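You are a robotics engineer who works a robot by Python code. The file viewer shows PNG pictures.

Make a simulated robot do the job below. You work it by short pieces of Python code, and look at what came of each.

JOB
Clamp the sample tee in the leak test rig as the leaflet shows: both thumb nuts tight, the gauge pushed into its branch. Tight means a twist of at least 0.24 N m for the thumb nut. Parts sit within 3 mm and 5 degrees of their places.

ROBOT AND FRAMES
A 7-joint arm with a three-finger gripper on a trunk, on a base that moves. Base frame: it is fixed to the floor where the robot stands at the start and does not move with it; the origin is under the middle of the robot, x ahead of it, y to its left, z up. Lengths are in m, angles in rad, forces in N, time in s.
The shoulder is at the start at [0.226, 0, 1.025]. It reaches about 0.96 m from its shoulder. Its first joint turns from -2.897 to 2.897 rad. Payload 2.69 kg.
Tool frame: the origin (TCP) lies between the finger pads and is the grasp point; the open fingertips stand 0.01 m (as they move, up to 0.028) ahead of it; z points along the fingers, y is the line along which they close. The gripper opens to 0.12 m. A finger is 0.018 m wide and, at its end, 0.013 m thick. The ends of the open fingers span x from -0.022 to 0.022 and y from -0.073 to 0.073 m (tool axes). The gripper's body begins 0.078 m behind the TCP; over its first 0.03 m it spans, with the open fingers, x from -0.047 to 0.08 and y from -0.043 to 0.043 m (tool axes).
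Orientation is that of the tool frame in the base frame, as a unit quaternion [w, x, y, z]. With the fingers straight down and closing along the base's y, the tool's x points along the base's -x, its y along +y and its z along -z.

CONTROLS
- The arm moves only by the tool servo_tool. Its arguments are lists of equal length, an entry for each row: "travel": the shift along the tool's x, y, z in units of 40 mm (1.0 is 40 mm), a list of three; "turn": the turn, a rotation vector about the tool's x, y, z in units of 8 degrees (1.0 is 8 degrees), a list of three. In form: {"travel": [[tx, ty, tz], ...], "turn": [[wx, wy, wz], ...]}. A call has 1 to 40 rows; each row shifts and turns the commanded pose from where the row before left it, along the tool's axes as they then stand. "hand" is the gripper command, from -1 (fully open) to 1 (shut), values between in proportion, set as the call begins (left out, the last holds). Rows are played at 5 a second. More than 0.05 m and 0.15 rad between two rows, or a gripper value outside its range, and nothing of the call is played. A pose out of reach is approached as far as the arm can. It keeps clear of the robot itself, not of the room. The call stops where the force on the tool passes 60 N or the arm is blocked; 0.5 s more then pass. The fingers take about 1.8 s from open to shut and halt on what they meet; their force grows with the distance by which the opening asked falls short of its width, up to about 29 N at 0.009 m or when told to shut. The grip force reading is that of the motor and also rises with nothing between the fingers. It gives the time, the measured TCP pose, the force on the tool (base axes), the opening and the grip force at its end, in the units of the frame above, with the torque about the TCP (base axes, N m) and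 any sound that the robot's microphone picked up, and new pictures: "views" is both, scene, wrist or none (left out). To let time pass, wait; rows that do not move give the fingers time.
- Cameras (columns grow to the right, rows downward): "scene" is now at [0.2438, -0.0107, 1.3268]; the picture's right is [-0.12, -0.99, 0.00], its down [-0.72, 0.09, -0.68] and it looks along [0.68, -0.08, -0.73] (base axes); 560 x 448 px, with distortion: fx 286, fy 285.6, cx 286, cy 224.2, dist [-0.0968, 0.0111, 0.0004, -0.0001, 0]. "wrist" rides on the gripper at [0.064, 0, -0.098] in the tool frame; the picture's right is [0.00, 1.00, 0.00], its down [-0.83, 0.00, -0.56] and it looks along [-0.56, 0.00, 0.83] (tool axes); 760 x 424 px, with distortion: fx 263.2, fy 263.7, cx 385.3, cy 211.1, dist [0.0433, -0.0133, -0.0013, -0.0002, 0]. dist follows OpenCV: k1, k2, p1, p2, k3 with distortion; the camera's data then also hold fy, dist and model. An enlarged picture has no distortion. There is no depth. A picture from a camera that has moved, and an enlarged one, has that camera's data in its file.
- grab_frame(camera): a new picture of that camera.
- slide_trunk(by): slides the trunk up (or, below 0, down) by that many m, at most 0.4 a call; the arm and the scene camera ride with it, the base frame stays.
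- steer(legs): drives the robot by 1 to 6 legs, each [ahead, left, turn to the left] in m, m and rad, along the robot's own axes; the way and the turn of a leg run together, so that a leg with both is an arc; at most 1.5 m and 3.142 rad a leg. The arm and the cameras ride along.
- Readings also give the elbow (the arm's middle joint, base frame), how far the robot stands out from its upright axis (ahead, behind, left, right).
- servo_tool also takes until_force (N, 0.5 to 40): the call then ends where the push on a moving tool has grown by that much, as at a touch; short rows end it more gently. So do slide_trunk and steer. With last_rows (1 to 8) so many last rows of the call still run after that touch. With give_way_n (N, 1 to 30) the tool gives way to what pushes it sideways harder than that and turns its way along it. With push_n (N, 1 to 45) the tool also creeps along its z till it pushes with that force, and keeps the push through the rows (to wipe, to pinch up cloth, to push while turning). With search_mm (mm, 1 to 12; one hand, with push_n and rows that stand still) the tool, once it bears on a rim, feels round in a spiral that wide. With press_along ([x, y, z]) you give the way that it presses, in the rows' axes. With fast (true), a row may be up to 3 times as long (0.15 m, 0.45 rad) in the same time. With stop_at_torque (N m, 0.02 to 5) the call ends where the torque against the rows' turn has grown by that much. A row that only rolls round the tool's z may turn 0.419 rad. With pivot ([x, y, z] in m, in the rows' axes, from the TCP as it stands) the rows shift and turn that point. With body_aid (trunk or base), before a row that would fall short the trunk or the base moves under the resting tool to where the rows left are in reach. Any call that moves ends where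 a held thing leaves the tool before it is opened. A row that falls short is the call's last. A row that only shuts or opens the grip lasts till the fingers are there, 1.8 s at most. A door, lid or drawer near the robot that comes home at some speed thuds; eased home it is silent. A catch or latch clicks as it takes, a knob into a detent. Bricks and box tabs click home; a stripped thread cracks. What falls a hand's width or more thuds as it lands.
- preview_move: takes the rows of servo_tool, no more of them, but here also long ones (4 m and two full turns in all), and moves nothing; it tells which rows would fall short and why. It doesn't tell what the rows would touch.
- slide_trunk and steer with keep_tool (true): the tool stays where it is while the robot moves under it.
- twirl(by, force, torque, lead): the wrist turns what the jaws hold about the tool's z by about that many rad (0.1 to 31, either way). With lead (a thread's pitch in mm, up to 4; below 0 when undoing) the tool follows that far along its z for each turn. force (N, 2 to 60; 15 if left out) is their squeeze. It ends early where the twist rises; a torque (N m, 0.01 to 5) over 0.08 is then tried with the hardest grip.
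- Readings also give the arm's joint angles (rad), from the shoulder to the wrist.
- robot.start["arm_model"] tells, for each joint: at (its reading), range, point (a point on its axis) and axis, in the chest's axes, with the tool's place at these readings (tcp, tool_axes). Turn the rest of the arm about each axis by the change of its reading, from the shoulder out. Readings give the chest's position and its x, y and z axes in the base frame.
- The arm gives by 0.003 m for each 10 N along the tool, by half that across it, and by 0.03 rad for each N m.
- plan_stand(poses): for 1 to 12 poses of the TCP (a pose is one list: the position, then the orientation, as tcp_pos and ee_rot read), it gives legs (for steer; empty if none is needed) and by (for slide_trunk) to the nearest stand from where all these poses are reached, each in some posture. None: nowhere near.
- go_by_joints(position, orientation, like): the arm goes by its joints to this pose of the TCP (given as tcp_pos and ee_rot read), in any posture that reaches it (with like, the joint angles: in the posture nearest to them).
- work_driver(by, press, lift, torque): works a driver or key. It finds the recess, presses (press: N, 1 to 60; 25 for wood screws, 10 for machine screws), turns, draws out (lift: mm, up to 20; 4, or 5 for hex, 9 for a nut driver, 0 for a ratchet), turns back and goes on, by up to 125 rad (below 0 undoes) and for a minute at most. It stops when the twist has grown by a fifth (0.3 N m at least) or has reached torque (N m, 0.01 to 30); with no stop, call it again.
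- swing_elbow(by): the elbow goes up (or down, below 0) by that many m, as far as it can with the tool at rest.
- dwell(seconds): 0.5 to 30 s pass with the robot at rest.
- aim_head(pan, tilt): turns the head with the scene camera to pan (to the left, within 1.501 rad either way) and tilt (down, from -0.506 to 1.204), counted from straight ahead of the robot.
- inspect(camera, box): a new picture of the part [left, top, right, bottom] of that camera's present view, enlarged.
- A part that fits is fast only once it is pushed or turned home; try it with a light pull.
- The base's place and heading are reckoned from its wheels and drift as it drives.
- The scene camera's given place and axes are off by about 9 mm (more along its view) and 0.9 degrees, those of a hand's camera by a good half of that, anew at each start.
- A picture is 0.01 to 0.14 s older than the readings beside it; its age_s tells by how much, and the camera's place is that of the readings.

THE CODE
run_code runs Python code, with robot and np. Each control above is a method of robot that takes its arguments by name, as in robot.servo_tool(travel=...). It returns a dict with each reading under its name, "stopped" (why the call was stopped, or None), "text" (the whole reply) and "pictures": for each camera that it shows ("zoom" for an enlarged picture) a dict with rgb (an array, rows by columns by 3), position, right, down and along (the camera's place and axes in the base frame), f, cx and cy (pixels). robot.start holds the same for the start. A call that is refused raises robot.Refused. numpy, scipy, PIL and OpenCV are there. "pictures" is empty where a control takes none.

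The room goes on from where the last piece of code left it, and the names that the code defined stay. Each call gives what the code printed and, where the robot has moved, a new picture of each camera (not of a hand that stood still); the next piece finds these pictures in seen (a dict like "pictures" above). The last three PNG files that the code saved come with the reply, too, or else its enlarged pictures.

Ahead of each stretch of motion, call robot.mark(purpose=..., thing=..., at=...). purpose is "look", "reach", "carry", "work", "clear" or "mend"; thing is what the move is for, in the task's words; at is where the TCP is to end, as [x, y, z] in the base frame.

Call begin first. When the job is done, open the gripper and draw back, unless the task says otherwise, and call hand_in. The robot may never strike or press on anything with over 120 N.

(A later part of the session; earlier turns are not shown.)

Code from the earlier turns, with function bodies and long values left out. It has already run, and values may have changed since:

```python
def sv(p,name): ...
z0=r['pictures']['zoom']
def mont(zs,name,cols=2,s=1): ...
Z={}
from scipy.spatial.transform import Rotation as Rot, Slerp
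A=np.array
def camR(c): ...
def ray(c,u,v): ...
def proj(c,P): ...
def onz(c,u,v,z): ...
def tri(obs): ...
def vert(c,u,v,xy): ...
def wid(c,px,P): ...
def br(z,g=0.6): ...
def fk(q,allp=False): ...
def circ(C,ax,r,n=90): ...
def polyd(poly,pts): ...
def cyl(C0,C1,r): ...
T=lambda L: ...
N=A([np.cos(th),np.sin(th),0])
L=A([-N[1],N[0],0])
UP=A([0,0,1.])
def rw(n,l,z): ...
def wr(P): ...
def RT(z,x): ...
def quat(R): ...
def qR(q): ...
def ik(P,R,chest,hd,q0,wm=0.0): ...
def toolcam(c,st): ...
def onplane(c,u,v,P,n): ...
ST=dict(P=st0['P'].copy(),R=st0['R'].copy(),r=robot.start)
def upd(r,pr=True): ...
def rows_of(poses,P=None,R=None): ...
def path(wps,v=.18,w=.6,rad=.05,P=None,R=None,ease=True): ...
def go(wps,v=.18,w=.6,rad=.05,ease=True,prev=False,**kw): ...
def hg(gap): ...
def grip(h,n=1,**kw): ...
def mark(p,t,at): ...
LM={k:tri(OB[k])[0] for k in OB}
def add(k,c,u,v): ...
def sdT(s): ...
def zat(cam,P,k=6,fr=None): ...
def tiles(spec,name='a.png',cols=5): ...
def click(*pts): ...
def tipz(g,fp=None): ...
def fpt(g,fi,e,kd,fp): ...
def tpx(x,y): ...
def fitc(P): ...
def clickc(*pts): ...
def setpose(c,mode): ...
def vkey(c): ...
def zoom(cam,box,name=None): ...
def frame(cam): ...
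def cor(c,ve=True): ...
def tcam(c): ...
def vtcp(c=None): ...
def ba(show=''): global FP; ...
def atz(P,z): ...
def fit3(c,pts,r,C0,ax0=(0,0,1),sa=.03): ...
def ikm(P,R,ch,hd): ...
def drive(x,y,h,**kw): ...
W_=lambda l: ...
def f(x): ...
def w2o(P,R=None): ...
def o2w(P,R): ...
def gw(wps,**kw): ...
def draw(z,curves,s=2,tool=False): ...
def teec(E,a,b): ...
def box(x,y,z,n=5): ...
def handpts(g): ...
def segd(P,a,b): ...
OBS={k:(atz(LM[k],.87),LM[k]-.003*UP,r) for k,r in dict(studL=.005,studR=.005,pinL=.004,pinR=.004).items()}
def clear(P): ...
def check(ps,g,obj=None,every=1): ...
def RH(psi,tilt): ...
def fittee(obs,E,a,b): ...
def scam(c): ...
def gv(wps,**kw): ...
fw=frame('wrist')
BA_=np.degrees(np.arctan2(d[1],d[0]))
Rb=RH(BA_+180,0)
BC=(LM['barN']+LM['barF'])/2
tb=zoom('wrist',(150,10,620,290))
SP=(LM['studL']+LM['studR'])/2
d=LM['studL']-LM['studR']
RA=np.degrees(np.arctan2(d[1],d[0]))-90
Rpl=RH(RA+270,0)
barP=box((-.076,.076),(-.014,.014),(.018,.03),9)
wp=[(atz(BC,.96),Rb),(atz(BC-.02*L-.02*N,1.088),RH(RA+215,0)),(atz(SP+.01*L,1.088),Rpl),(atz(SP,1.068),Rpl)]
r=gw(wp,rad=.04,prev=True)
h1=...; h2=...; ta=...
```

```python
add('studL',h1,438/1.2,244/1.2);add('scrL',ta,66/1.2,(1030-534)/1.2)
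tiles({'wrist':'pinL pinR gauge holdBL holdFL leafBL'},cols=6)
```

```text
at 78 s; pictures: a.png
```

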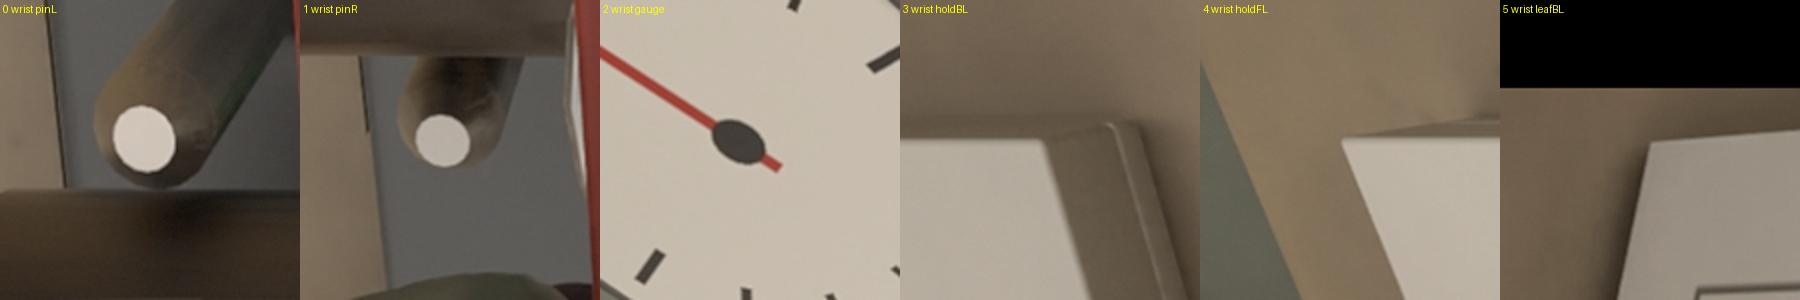

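```python
click((144,139),(442,140),(739,142),(1042,139),(1340,138),(1650,141));ba('studL studR')
p,R=vtcp()
H1=fitc([onz(tcam(h1),*q,.018) for q in A([(346,258),(557,258),(451,136),(451,381)])/1.2]);H2=fitc([onz(tcam(h2),*q,.018) for q in (A([(1298,283),(1430,283),(1364,238),(1364,328)])-[912,0])/1.2])
print(H1,H2,np.linalg.norm(H1[0]-H2[0]),R.T@(LM['studL']-p),R.T@(LM['studR']-p))
print([R.T@(onplane(cor(ta),u/1.2,(v-534)/1.2,p,R[:,1])-p) for u,v in[(164,712),(523.5,758)]])
hm=(H1[0]+H2[0])/2;hd_=H1[0]-H2[0];Rt=Rpl@Rot.from_euler('z',-np.arctan2(hd_[1],hd_[0])).as_matrix();SP=(LM['studL']+LM['studR'])/2;TT=SP-Rt@hm
if np.linalg.norm((p-TT)[:2])<.003:
    gv([(atz(TT,1.063),Rt),(atz(TT,1.0205),Rt)],v=.02,rad=.002,until_force=10,ease=False)
ta=zat('scene',atz(SP,1.0),4);mont([br(ta)],'b.png',1,1.5)
```

```text
cost 49.2 cal [[0.4, -1.7, -1.1, 0.9, -4.2, -1.9], [-3.6, 3.9, 3.1, -1.5, -1.8, -1.0]] 
sd [[0.0, -2.0, 0.1], [-0.4, 0.9, 1.9]] ve max [0.6 1.1 1.  1.5 0.5 1.2]
studL [-0.0224  0.062   1.0277] [0.4 0.3 0.6] [0.3 0.1 0.2 0.2 0.2 0.  0.2 0.  0.1 0.  0.1]
studR [-0.0226 -0.058   1.0278] [0.4 0.3 0.6] [0.6 0.5 0.2 0.2 0.  0.2 0.1 0.1 0.1]
(array([ 0.0597, -0.0001,  0.018 ]), np.float64(0.005557679774374962)) (array([-0.0601, -0.0001,  0.018 ]), np.float64(0.005835062871625479)) 0.1197251349072098 [ 0.0594 -0.001   0.0397] [-0.0606 -0.001   0.0399]
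[array([ 0.0594, -0.    ,  0.0183]), array([-0.0604,  0.    ,  0.0182])]
t 80.6 stop None P [ 0.7882 -0.0995  1.0247] rig [-0.0207  0.0004  1.0247] q [-0.001, 0.813, 0.582, 0.001] 
  F [1.2, -0.2, 4.3] T [0.03, -0.01, -0.03] gap 0.0281 29.2 J [-1.173, 1.997, 1.164, 2.009, 1.009, 1.724, -2.534] ch [0.3284, 0.0436, 1.0246]
   {"joints allow a turn about the tool's z of": [5.585, -0.524]}
at 81 s; pictures: scene, wrist, b.png
```

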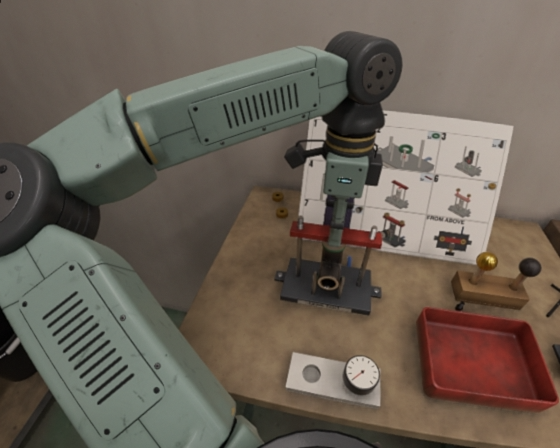

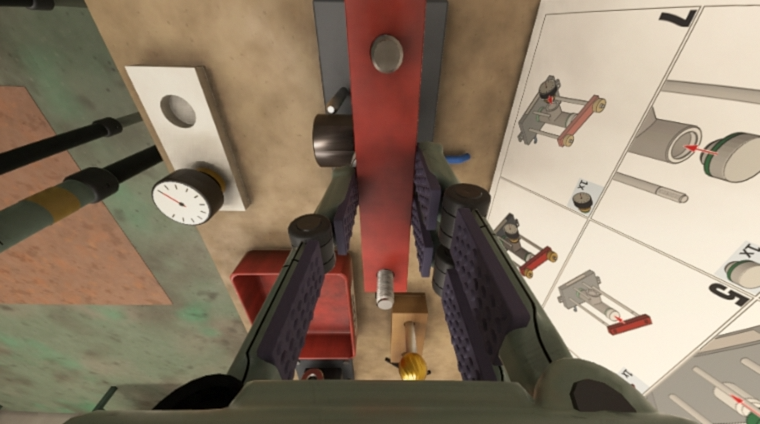

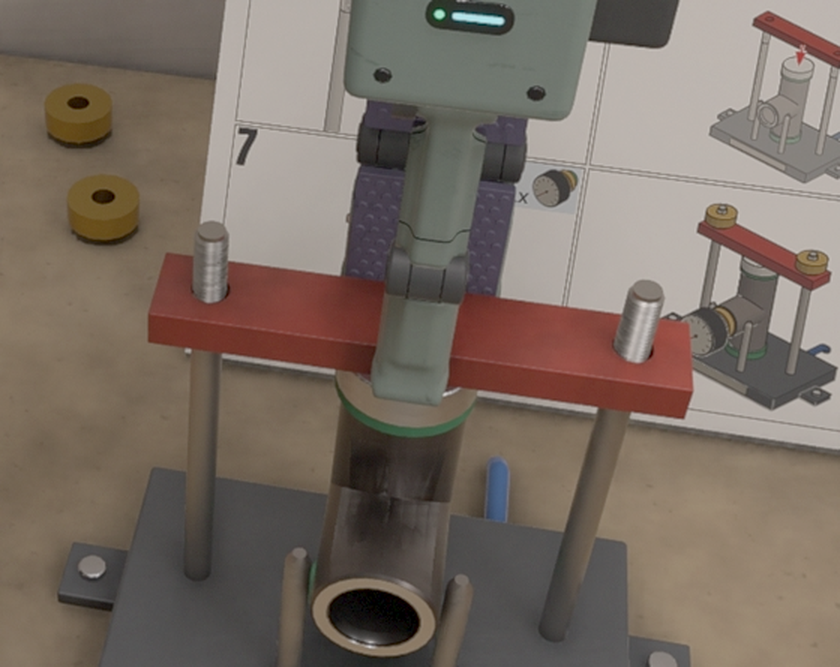

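```python
def wristinfo():
    r=ST['r'];p,R=o2w(ST['P'],ST['R']);w=p-R[:,2]*.2354;el=o2w(A(r['elbow']),R)[0];ax=np.cross(w-el,R[:,2]);return w,ax/np.linalg.norm(ax)
w_,ax=wristinfo();p,R=vtcp();tw=zat('scene',w_-.05*UP,2.6)
mont([draw(tw,[circ(w_+ax*.042,ax,.035,60),circ(w_-ax*.042,ax,.035,60),circ(p+.18*UP,UP,.04,60),circ(p+.16*UP,UP,.033,60),p+box((-.028,.028),(-.043,.043),(-.14,-.078),2)@R.T],2)],'b.png',1)
```

```text
at 81 s; pictures: b.png
```

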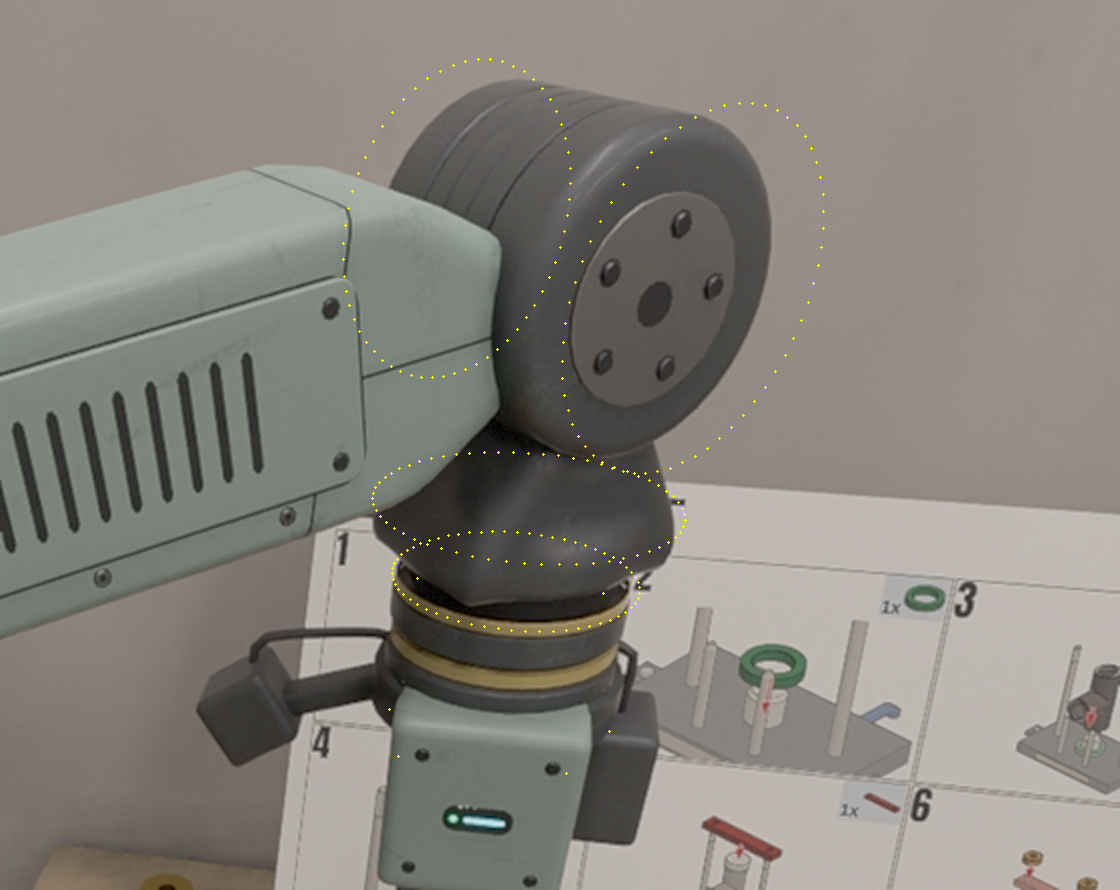

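```python
def handpts(g):
    t=tipz(g);h=g/2;o=[box((-.029,.029),(-.043,.043),(-.14,-.078),11),box((-.047,-.029),(-.018,.018),(-.13,-.078)),box((.05,.082),(-.014,.014),(-.135,-.09))]+[circ([0,0,z],UP,.044,16) for z in np.linspace(-.27,-.17,8)]
    for s,w in((1,.023),(-1,.011)):
        o+=[box((-w,w),(s*h,s*(h+.014)),(t-.03,t)),box((-w,w),(s*h,s*(h+.021)),(t-.06,t-.03))]
        for f_ in np.linspace(0,1,5):y=(h+.012)*(1-f_)+.032*f_;z=(t-.052)*(1-f_)-.078*f_;o.append(box((-w,w),(s*(y-.012),s*(y+.008)),(z-.005,z+.005),3))
    return np.vstack(o)
OBS['bar']=(atz(SP,1.0)-.065*L,atz(SP,1.0)+.065*L,.017)
NN=LM['nutN'].copy();Rn=RH(RA+180,0)
wp=[(atz(SP,1.08),Rpl),(rw(.03,.14,1.075),RH(RA+225,0)),(rw(.14,.165,1.0),Rn),(atz(NN+.016*L,.945),Rn)]
check(path([w2o(*w) for w in wp],rad=.035),.044,None,2)
mark('clear','red clamp bar',atz(ST['P'],1.08))
grip(hg(.043))
mark('reach','first thumb nut',w2o(atz(NN,.89)))
gw(wp,rad=.035)
tiles({'wrist':'nutN:200 nutF:260 leafBL:130 scrL:130 pinL:130','scene':'nutN nutF leafTL studL studR'},cols=5)
ta=zat('scene',atz(NN,.99),2.8);mont([br(ta)],'b.png',1,1.5)
```

```text
0 [-0.022  0.001  1.039] [-1.14  1.96  1.12  1.97  1.02  1.79 -2.55] 0.0 ('bar', 7) 
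2 [-0.016  0.02   1.079] [-1.15  2.    1.07  1.87  0.99  1.86 -2.38] 0.0 ('bar', 36) 
4 [-0.     0.06   1.078] [-1.21  2.    1.11  1.81  1.02  1.87 -2.02] 0.0 ('studL', 21) 
6 [0.016 0.102 1.076] [-1.25  2.01  1.15  1.73  1.05  1.87 -1.65] 0.0 ('studL', 46) 
8 [0.036 0.135 1.069] [-1.25  2.    1.21  1.65  1.09  1.86 -1.3 ] 0.0 ('bar', 63) 
10 [0.066 0.148 1.05 ] [-1.19  1.98  1.28  1.57  1.15  1.84 -1.01] 0.0 ('leaf', 79) 
12 [0.099 0.156 1.028] [-1.12  1.95  1.35  1.47  1.2   1.81 -0.72] 0.0 ('leaf', 51) 
14 [0.131 0.162 1.004] [-1.04  1.93  1.42  1.38  1.25  1.78 -0.43] 0.0 ('leaf', 34) 
16 [0.163 0.157 0.957] [-0.97  1.87  1.5   1.31  1.3   1.71 -0.36] 0.0 ('leaf', 25) 
17 [0.17  0.154 0.945] [-0.95  1.85  1.52  1.3   1.31  1.7  -0.36] 0.0 ('leaf', 22) 
t 81.8 stop None P [ 0.7882 -0.0995  1.0247] rig [-0.0207  0.0004  1.0247] q [-0.002, 0.813, 0.582, 0.0] 
  F [0.0, -0.3, -0.8] T [0.01, 0.01, 0.0] gap 0.0428 0.0 J [-1.173, 1.997, 1.164, 2.007, 1.007, 1.726, -2.532] ch [0.3286, 0.0435, 1.0245]
   {'mean force': [0.21, -0.02, -0.55], "joints allow a turn about the tool's z of": [5.585, -0.524]}
t 85.8 stop None P [ 1.0187 -0.015   0.9411] rig [0.17   0.155  0.9411] q [0.001, 0.986, -0.165, -0.002] 
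  F [-0.5, 0.0, 0.2] T [-0.03, -0.06, 0.01] gap 0.0428 0.1 J [-0.949, 1.796, 1.454, 1.304, 1.377, 1.742, -0.379] ch [0.3286, 0.0435, 1.0249]
   {"joints allow a turn about the tool's z of": [3.316, -2.793]}
at 86 s; pictures: scene, wrist, a.png, b.png
```

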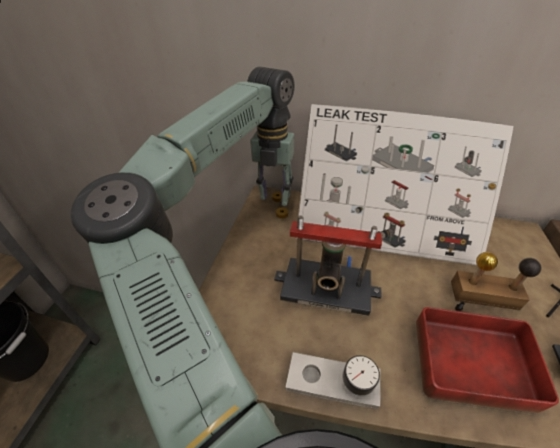

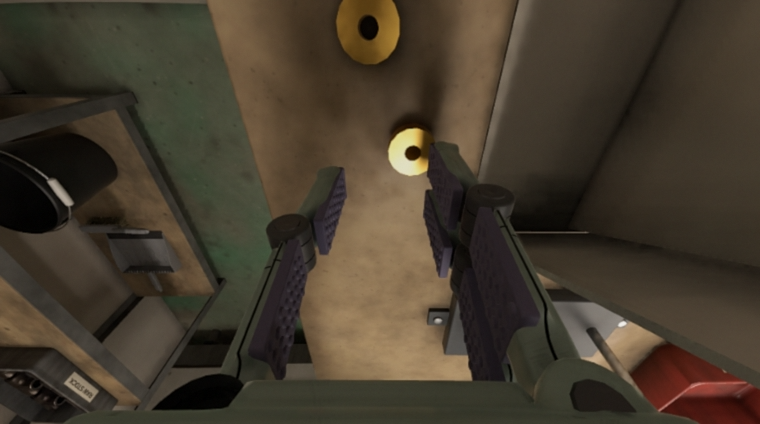

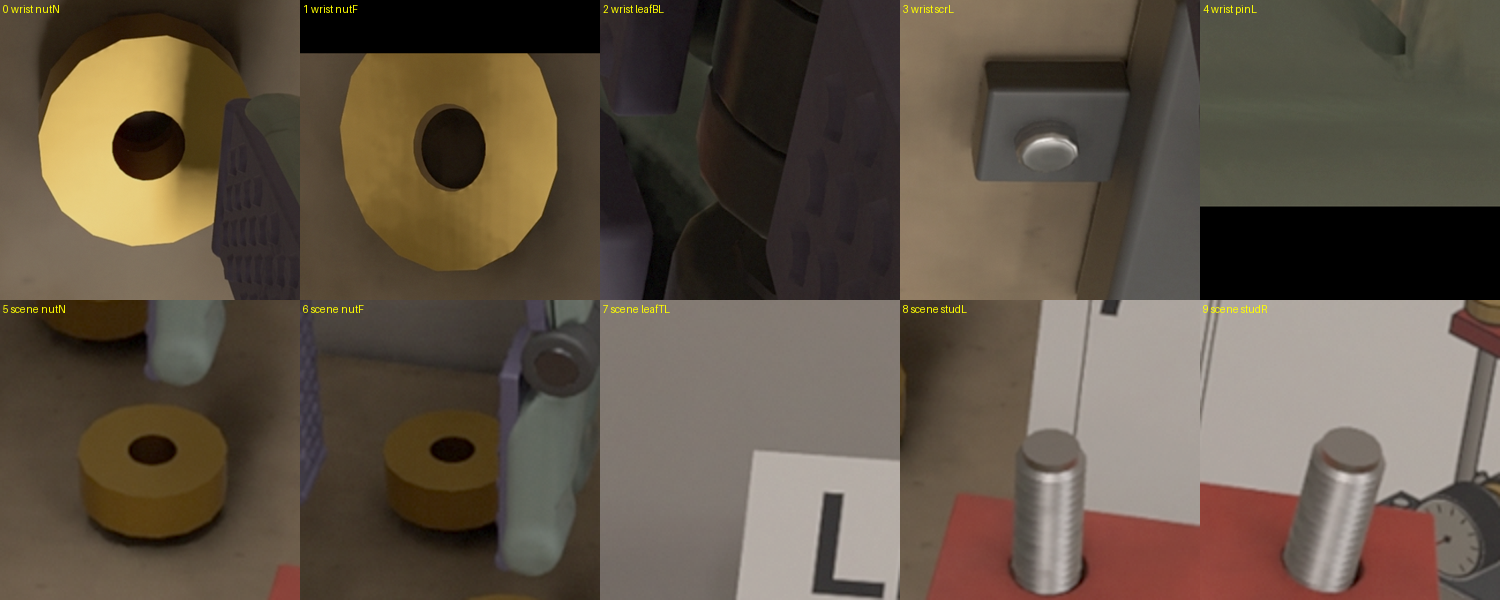

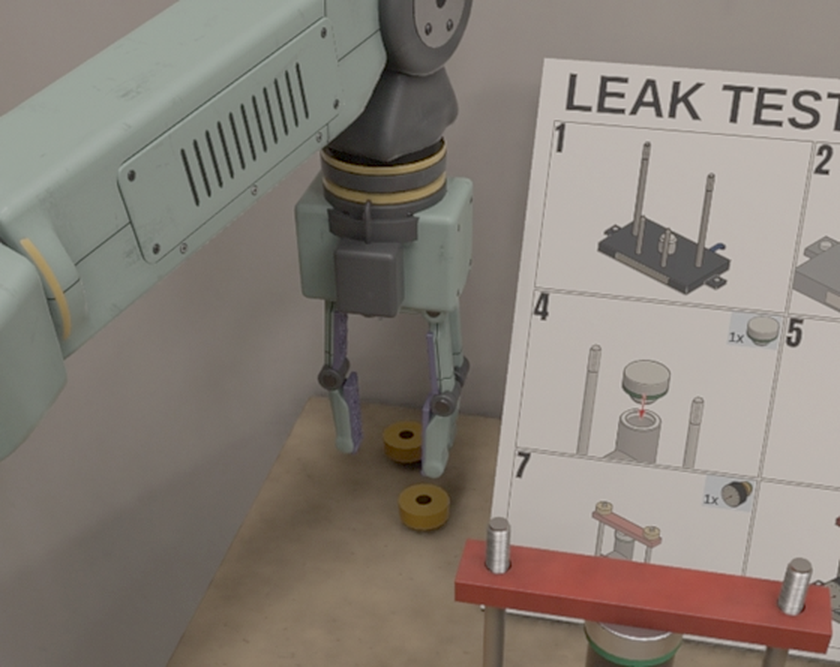

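```python
click((149,145.5),(449.5,147.5),(1048,153),(152,450),(452,449),(754,450),(1051,450),(1350,449));ba('nutN nutF leafTL')
NN=LM['nutN'].copy()
gv([(atz(NN,.915),Rn),(atz(NN,.908),Rn)],v=.06,rad=.005)
r=gw([(atz(NN,.892),Rn)],v=.025,until_force=6,ease=False)
tb=zoom('wrist',(290,110,480,240));mont([draw(tb,[circ([0,0,.0165],UP,.016,40),circ([0,0,.0165],UP,.0053,20)],1,True)],'b.png',1,1.2)
```

```text
cost 49.7 cal [[0.4, -1.7, -1.1, 1.0, -4.2, -2.0], [-3.7, 3.8, 3.1, -1.6, -1.7, -1.0]] 
sd [[0.0, -2.0, 0.2], [-0.3, 0.8, 2.1]] ve max [0.6 1.1 1.  1.5 0.5 1.2]
nutF [0.2363 0.1649 0.8756] [0.7 0.6 0.8] [0.1 0.1 0.  0.1]
nutN [0.1707 0.1382 0.8755] [0.6 0.5 0.8] [0.1 0.1 0.  0.1]
leafTL [0.2444 0.0874 1.1242] [3.6 0.8 1.3] [0.1 0.3 0.1]
t 87.2 stop None P [ 1.0149 -0.0332  0.909 ] rig [0.1723 0.1366 0.909 ] q [-0.003, 0.986, -0.168, 0.004] 
  F [-0.9, 0.0, 0.1] T [0.04, -0.05, 0.0] gap 0.0428 0.1 J [-0.944, 1.759, 1.487, 1.372, 1.41, 1.688, -0.429] ch [0.3287, 0.0435, 1.0249]
   {"joints allow a turn about the tool's z of": [3.316, -2.618]}
t 88.4 stop None P [ 1.0139 -0.031   0.891 ] rig [0.1707 0.1383 0.891 ] q [0.001, 0.986, -0.168, -0.001] 
  F [-0.4, 0.7, 0.1] T [0.0, 0.0, 0.01] gap 0.0428 0.0 J [-0.951, 1.735, 1.503, 1.381, 1.419, 1.669, -0.428] ch [0.3287, 0.0435, 1.0249]
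   {"joints allow a turn about the tool's z of": [3.316, -2.618]}
at 88 s; pictures: scene, wrist, b.png
```

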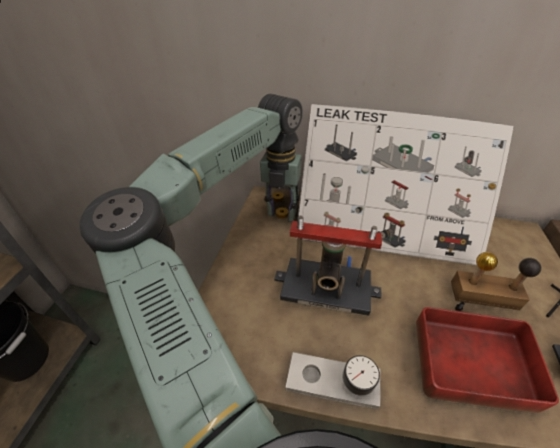

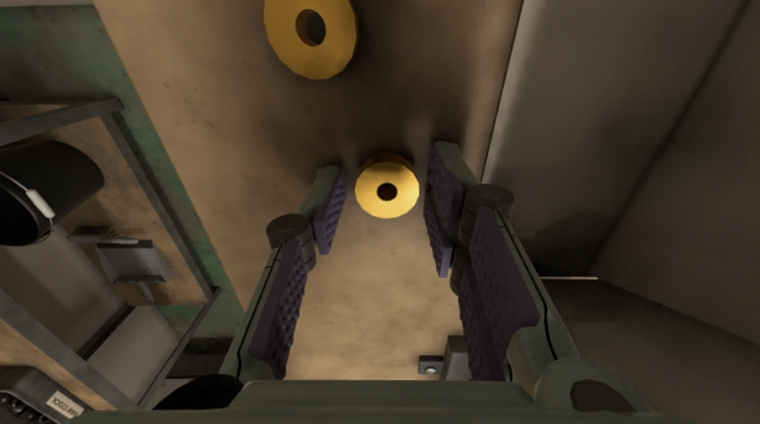

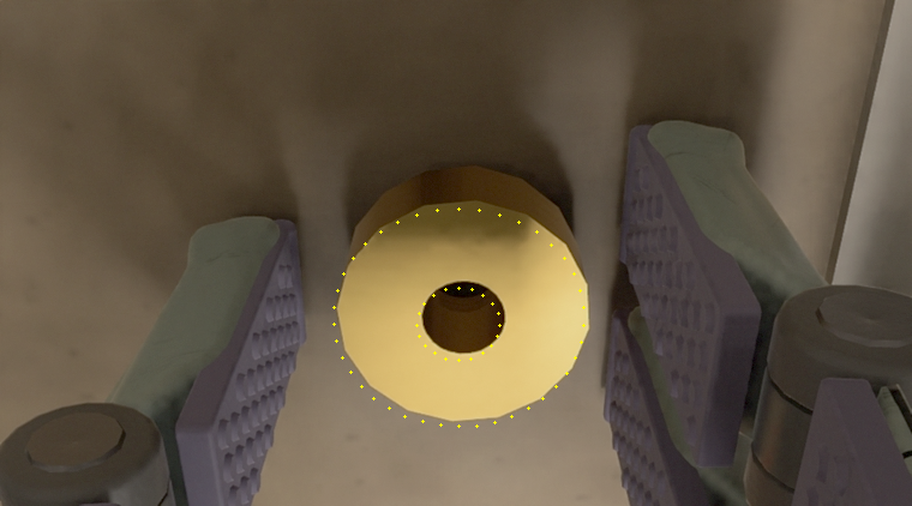

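```python
grip(1,2)
SL=LM['studL'].copy();Rs_=RH(RA+230,0)
nutP=np.vstack([circ([0,0,z],UP,.016,12) for z in(.016,.032)])
wp=[(atz(NN+.006*L,.93),Rn),(rw(.11,.15,1.02),RH(RA+195,0)),(atz(SL+.04*N+.035*L,1.088),RH(RA+222,0)),(atz(SL,1.085),Rs_),(atz(SL,1.068),Rs_)]
check(path([w2o(*w) for w in wp],rad=.035),.032,nutP,3)
mark('carry','first thumb nut',w2o(atz(SL,1.056)))
gw(wp,rad=.035)
tb=zoom('wrist',(290,110,480,240));ta=zat('scene',SL,6);mont([br(ta),draw(tb,[circ([0,0,.0165],UP,.016,40),circ([0,0,.0165],UP,.0053,20)],1,True)],'b.png',2,1.2)
tiles({'wrist':'scrL scrR pinL pinR studR:120 gauge holdBL leafBL nutF'},cols=6)
```

```text
t 89.6 stop None P [ 1.0139 -0.0311  0.8914] rig [0.1707 0.1383 0.8914] q [0.001, 0.986, -0.168, -0.001] 
  F [0.2, 1.0, 1.1] T [-0.02, 0.0, -0.01] gap 0.0303 28.8 J [-0.951, 1.735, 1.501, 1.379, 1.419, 1.669, -0.428] ch [0.3287, 0.0435, 1.0249]
   {'mean force': [0.06, 0.02, -0.22], "joints allow a turn about the tool's z of": [3.316, -2.618]}
0 [0.17  0.141 0.905] [-0.95  1.75  1.49  1.36  1.41  1.69 -0.42] 0.0 ('leaf', 9) ('bench', 13)
3 [0.131 0.148 0.989] [-1.04  1.91  1.43  1.42  1.25  1.75 -0.6 ] 0.0 ('leaf', 27) ('leaf', 44)
6 [0.067 0.126 1.051] [-1.16  1.99  1.28  1.59  1.13  1.83 -1.01] 0.0 ('bar', 70) ('bar', 76)
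9 [-0.002  0.079  1.087] [-1.26  2.03  1.11  1.79  1.    1.87 -1.52] 0.0 ('studL', 35) ('studL', 27)
11 [-0.022  0.062  1.068] [-1.28  1.99  1.09  1.9   0.99  1.84 -1.67] 0.0 ('studL', 18) ('studL', 15)
t 92.5 stop None P [ 0.8072 -0.0423  1.0671] rig [-0.0212  0.0607  1.0671] q [0.0, 0.963, 0.27, -0.003] 
  F [-0.6, 0.6, -0.1] T [0.02, -0.05, 0.0] gap 0.0303 29.0 J [-1.299, 2.042, 1.114, 1.894, 0.958, 1.803, -1.651] ch [0.33, 0.0432, 1.0239]
   {"joints allow a turn about the tool's z of": [4.712, 0.0]}
at 92 s; pictures: scene, wrist, b.png, a.png
```

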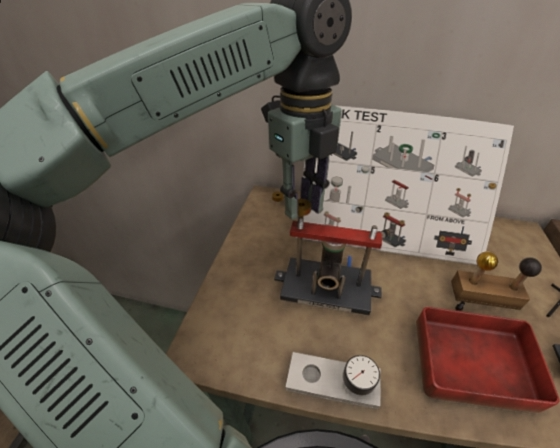

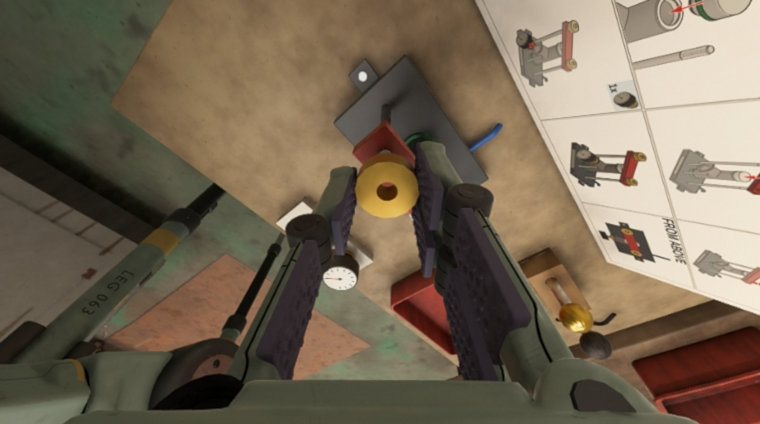

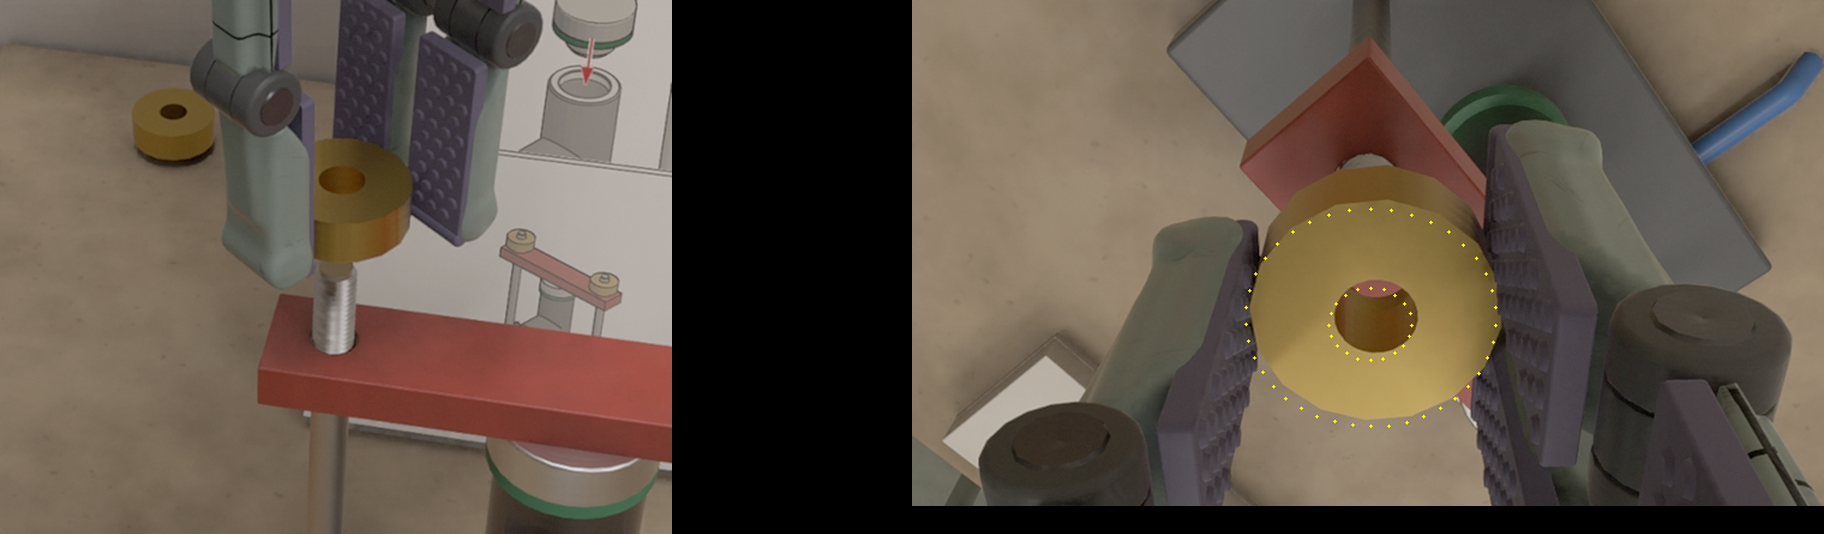

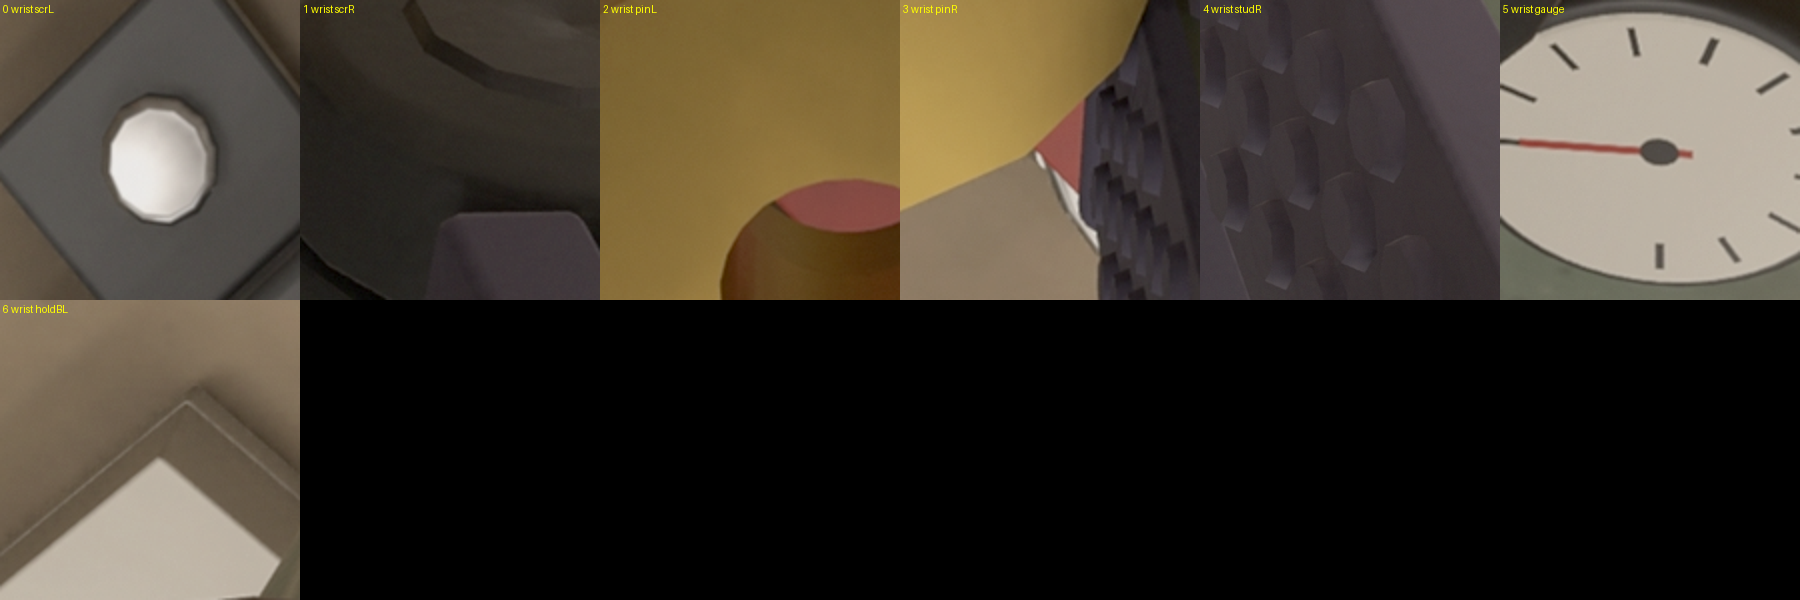

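```python
click((158,162),(1659,152),(159,456))
add('nutF',ta,173.5/1.2,112/1.2)
p,R=vtcp();NT=fitc([onz(tcam(tb),*q,.0165) for q in (A([(1335,316),(1418,316),(1376.5,280),(1376.5,352)])-[912,0])/1.2])[0]
LM['tmp1']=p+R@NT;add('tmp1',tb,*proj(tcam(tb),NT)[0]);add('tmp1',ta,342/1.2,181/1.2)
ba('tmp1 studL');p,R=vtcp();print(NT,R.T@(LM['tmp1']-p),R.T@(LM['studL']-p),R[:,2])
for z in(1.015,.95):print(proj(cor(ta),atz(SL,z))*1.2,proj(cor(tb),atz(SL,z))*1.2+[912,0])
print(proj(cor(tb),atz(SL,.9))*1.2+[912,0])
```

```text
cost 51.0 cal [[0.4, -1.7, -1.2, 1.0, -4.2, -2.0], [-3.5, 3.8, 3.0, -1.7, -1.9, -1.1]] 
sd [[0.0, -2.0, 0.3], [-0.3, 1.0, 1.9]] ve max [0.5 1.1 1.  1.5 0.7 1.2]
studL [-0.0225  0.062   1.0278] [0.4 0.3 0.6] [0.3 0.1 0.2 0.2 0.2 0.  0.2 0.  0.1 0.  0.1 0. ]
tmp1 [-0.0206  0.0616  1.0517] [0.5 0.5 0.8] [0. 0.]
[0.0012 0.0008 0.0165] [0.0014 0.0008 0.0162] [ 0.0006 -0.0008  0.0402] [-0.005  -0.0001 -1.    ]
[[333.786  309.1128]] [[1366.0911  205.183 ]]
[[325.5085 499.3722]] [[1369.0185   78.3684]]
[[1370.4357   16.9761]]
at 92 s; pictures: none, as the robot has not moved
```

```python
NT=A([.0013,.0008,.0163]);TT=LM['studL']-Rs_@NT
gv([(atz(TT,1.064),Rs_),(atz(TT,1.051),Rs_)],v=.008,rad=.001,until_force=5,ease=False)
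tb=zoom('wrist',(290,110,480,240));ta=zat('scene',SL,6);mont([draw(ta,[A([atz(SL,z) for z in np.arange(1,1.06,.002)])],1),draw(tb,[circ(NT,UP,.0053,20)],1,True)],'b.png',2,1.2)
```

```text
t 95.0 stop None P [ 0.8063 -0.0409  1.0513] rig [-0.0225  0.0617  1.0513] q [0.001, 0.965, 0.264, 0.002] 
  F [0.1, -0.3, -0.6] T [-0.02, 0.01, -0.04] gap 0.0303 29.3 J [-1.311, 2.021, 1.129, 1.941, 0.984, 1.772, -1.655] ch [0.3301, 0.0432, 1.0239]
   {"joints allow a turn about the tool's z of": [4.712, 0.0]}
at 95 s; pictures: scene, wrist, b.png
```

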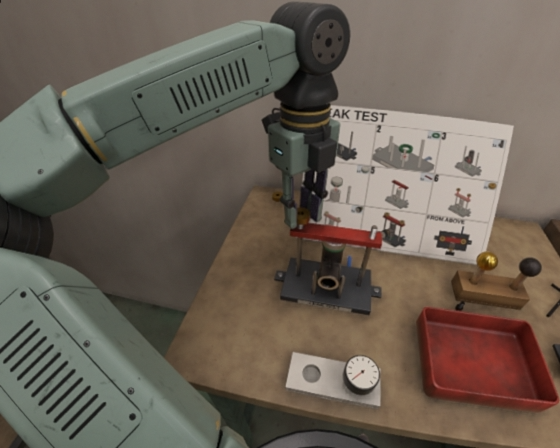

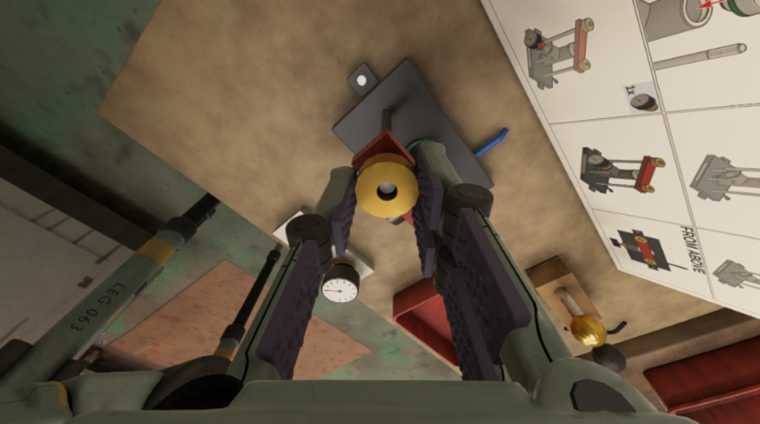

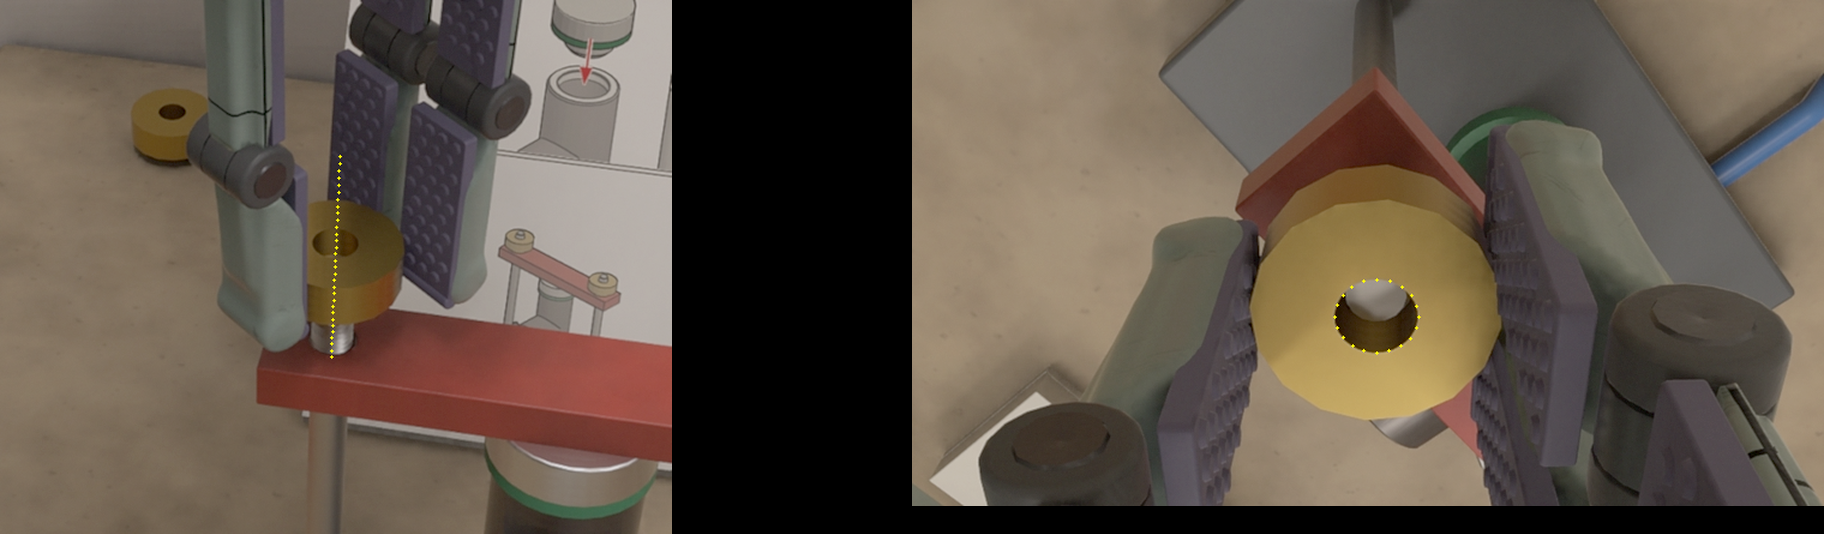

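```python
go([(atz(ST['P'],1.038),ST['R'])],v=.008,until_force=5,ease=False)
tb=zoom('wrist',(290,110,480,240));ta=zat('scene',SL,6);mont([draw(ta,[A([atz(SL,z) for z in np.arange(1,1.06,.002)])],1),draw(tb,[circ(NT,UP,.0053,20)],1,True)],'b.png',2,1.2)
```

```text
t 96.9 stop stopped in row 7: the force on the tool changed by as much as was asked; the commanded pose now lies on the row's line, as far along as the tool got P [ 0.8065 -0.0424  1.044 ] rig [-0.0218  0.0604  1.044 ] q [0.0, 0.965, 0.264, 0.001] 
  F [-0.2, 0.0, 0.5] T [0.07, 0.06, -0.02] gap 0.0303 28.7 J [-1.312, 2.014, 1.138, 1.953, 0.991, 1.761, -1.656] ch [0.33, 0.0432, 1.0239]
   {"joints allow a turn about the tool's z of": [4.712, 0.0], 'stopped in row 7': "the force on the tool changed by as much as was asked; the commanded pose now lies on the row's line, as far along as the tool got"}
at 97 s; pictures: scene, wrist, b.png
```

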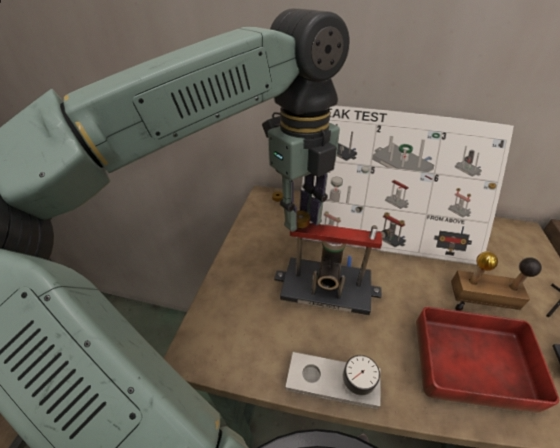

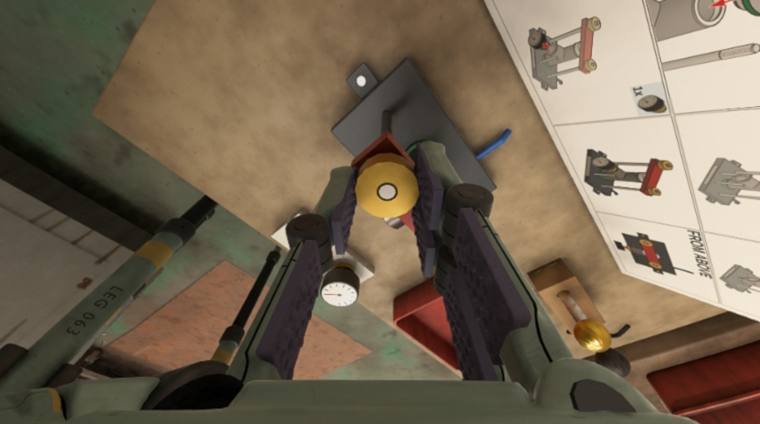

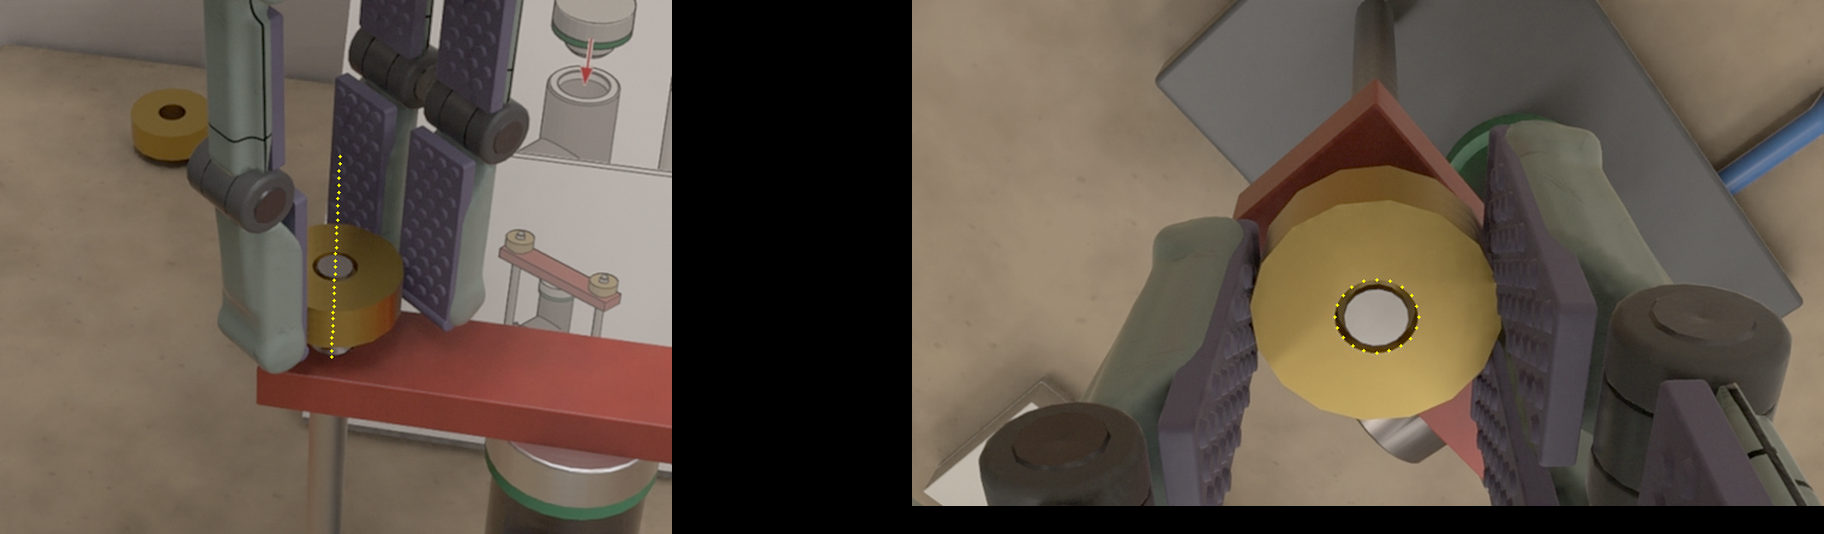

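```python
mark('work','first thumb nut',w2o(atz(SL,1.039)))
def roll(ang,step=.3,**kw):
    n=int(np.ceil(abs(ang)/step));return upd(robot.servo_tool(travel=[[0,0,0]]*n,turn=[[0,0,ang/n/np.radians(8)]]*n,**kw))
try:r=roll(4.2,.3,pivot=NT.tolist(),push_n=4,stop_at_torque=.15)
except robot.Refused as e:
    print(e);r=roll(4.2,.148,pivot=NT.tolist(),push_n=4,stop_at_torque=.15)
print(r['text'])
def nutview(S):
    global ta,tb
    tb=zoom('wrist',(290,110,480,240));ta=zat('scene',S,6);mont([br(ta),draw(tb,[circ(NT,UP,.0053,20)],1,True)],'b.png',2,1.2)
nutview(SL)
```

```text
t 100.4 stop None P [ 0.8077 -0.0433  1.044 ] rig [-0.0204  0.0599  1.044 ] q [0.001, 0.259, 0.966, -0.002] 
  F [-3.6, 0.2, 2.6] T [0.02, -0.01, 0.01] gap 0.0303 28.4 J [-1.148, 1.742, 0.981, 1.948, 1.157, 2.032, 2.391] ch [0.3296, 0.0432, 1.024]
   {"joints allow a turn about the tool's z of": [0.524, -1.571]}
t: 100.4
tcp_pos: [0.8077, -0.0433, 1.044]
ee_rot: [0.001, 0.259, 0.966, -0.002]
ft_force: [-3.6, 0.2, 2.6]
ft_torque: [0.02, -0.01, 0.01]
finger_gap: 0.0303
gripper_force: 28.4
joint angles: [-1.148, 1.742, 0.981, 1.948, 1.157, 2.032, 2.391]
elbow: [0.6858, 0.2513, 1.1028]
joints allow a turn about the tool's z of: [0.524, -1.571]
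trunk travel left (down, up): [-0.601, 0.012]
robot x, y, heading: [0.2114, 0.0829, -0.321]
stands out: [0.657, 0.306, 0.379, 0.306]
chest position: [0.3296, 0.0432, 1.024]
chest axes: [[0.9482, -0.3178, 0.0005], [0.3178, 0.9482, 0.0002], [-0.0005, 0.0, 1.0]]
head pan, tilt: [0.199, 0.721]
at 100 s; pictures: scene, wrist, b.png
```

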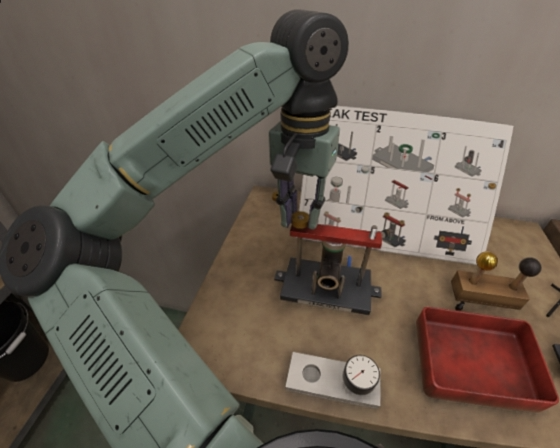

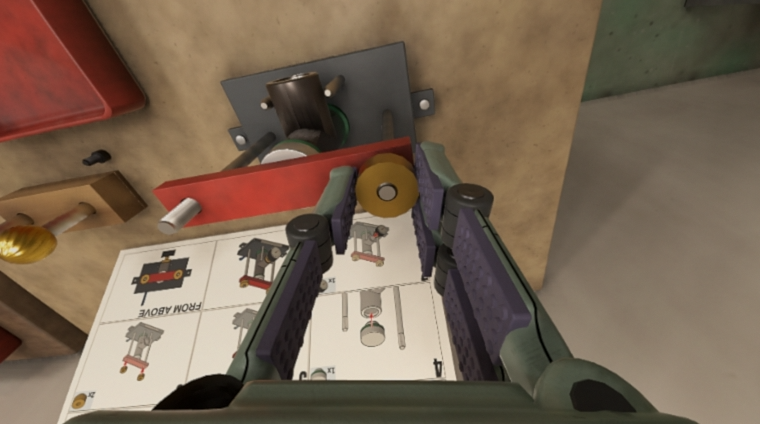

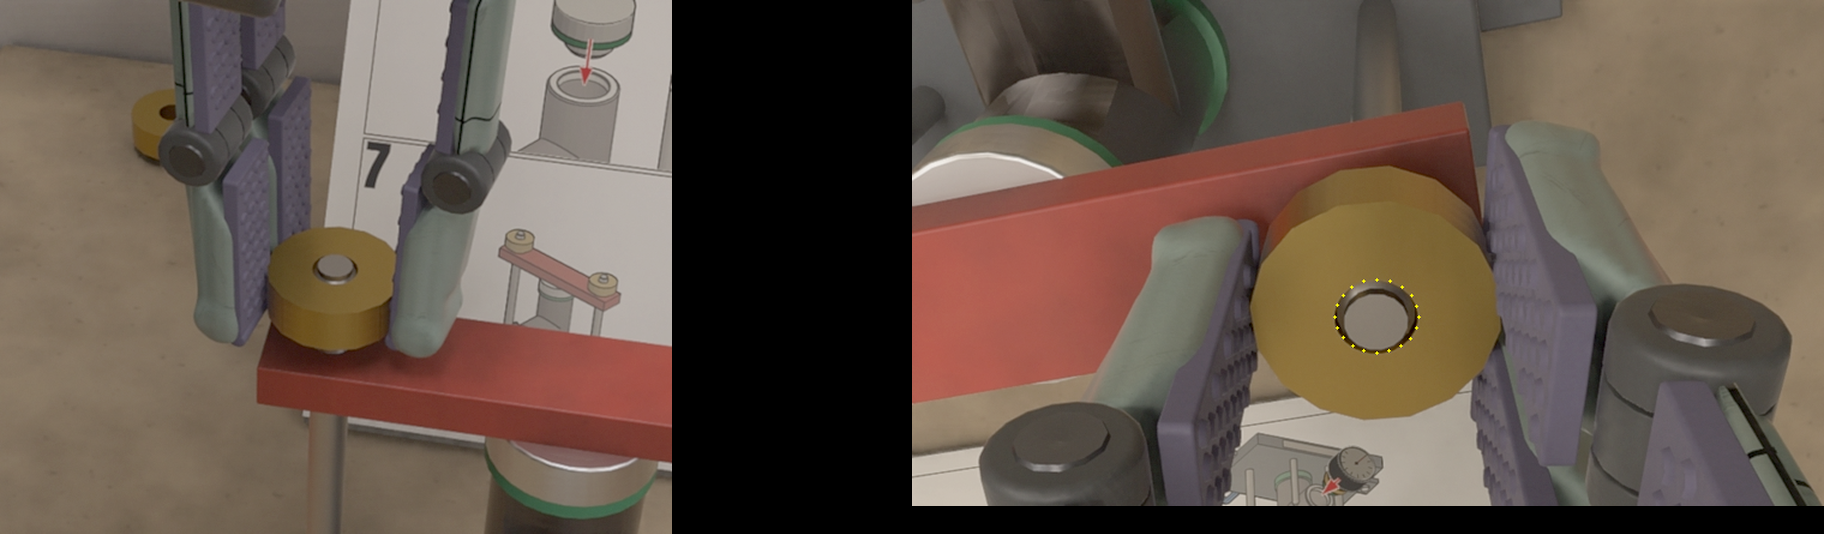

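```python
def back(ang,shift):
    n=int(np.ceil(abs(ang)/.41));tr=[[0,0,0]]*n;tu=[[0,0,ang/n/np.radians(8)]]*n
    return dict(travel=[(A(shift)/.04).tolist()]+tr,turn=[[0,0,0]]+tu)
sh=A([NT[0],NT[1],0])+ST['R'].T@A([-.0004,0,.0005])
rs=back(-3.8,sh);r=robot.preview_move(**rs);print(r['text'])
if 'every row is in reach' in r['text']:
    grip(hg(.04));upd(robot.servo_tool(**rs));nutview(SL)
```

```text
every row is in reach
t 101.3 stop None P [ 0.8077 -0.0433  1.044 ] rig [-0.0204  0.0599  1.044 ] q [0.002, 0.261, 0.965, -0.001] 
  F [-0.8, 0.7, 0.5] T [0.0, 0.01, 0.03] gap 0.0397 0.0 J [-1.15, 1.744, 0.981, 1.948, 1.155, 2.03, 2.395] ch [0.33, 0.0432, 1.0239]
   {'mean force': [-0.34, -0.21, 0.51], "joints allow a turn about the tool's z of": [0.524, -1.745]}
t 103.9 stop None P [ 0.807  -0.0431  1.0428] rig [-0.0211  0.0599  1.0428] q [-0.001, 0.998, 0.069, 0.0] 
  F [-0.4, -0.7, -0.8] T [0.0, 0.0, 0.01] gap 0.0397 0.0 J [-1.312, 2.025, 1.15, 1.95, 0.988, 1.751, -1.251] ch [0.3299, 0.0431, 1.024]
   {"joints allow a turn about the tool's z of": [4.363, 0.0]}
at 104 s; pictures: scene, wrist, b.png
```

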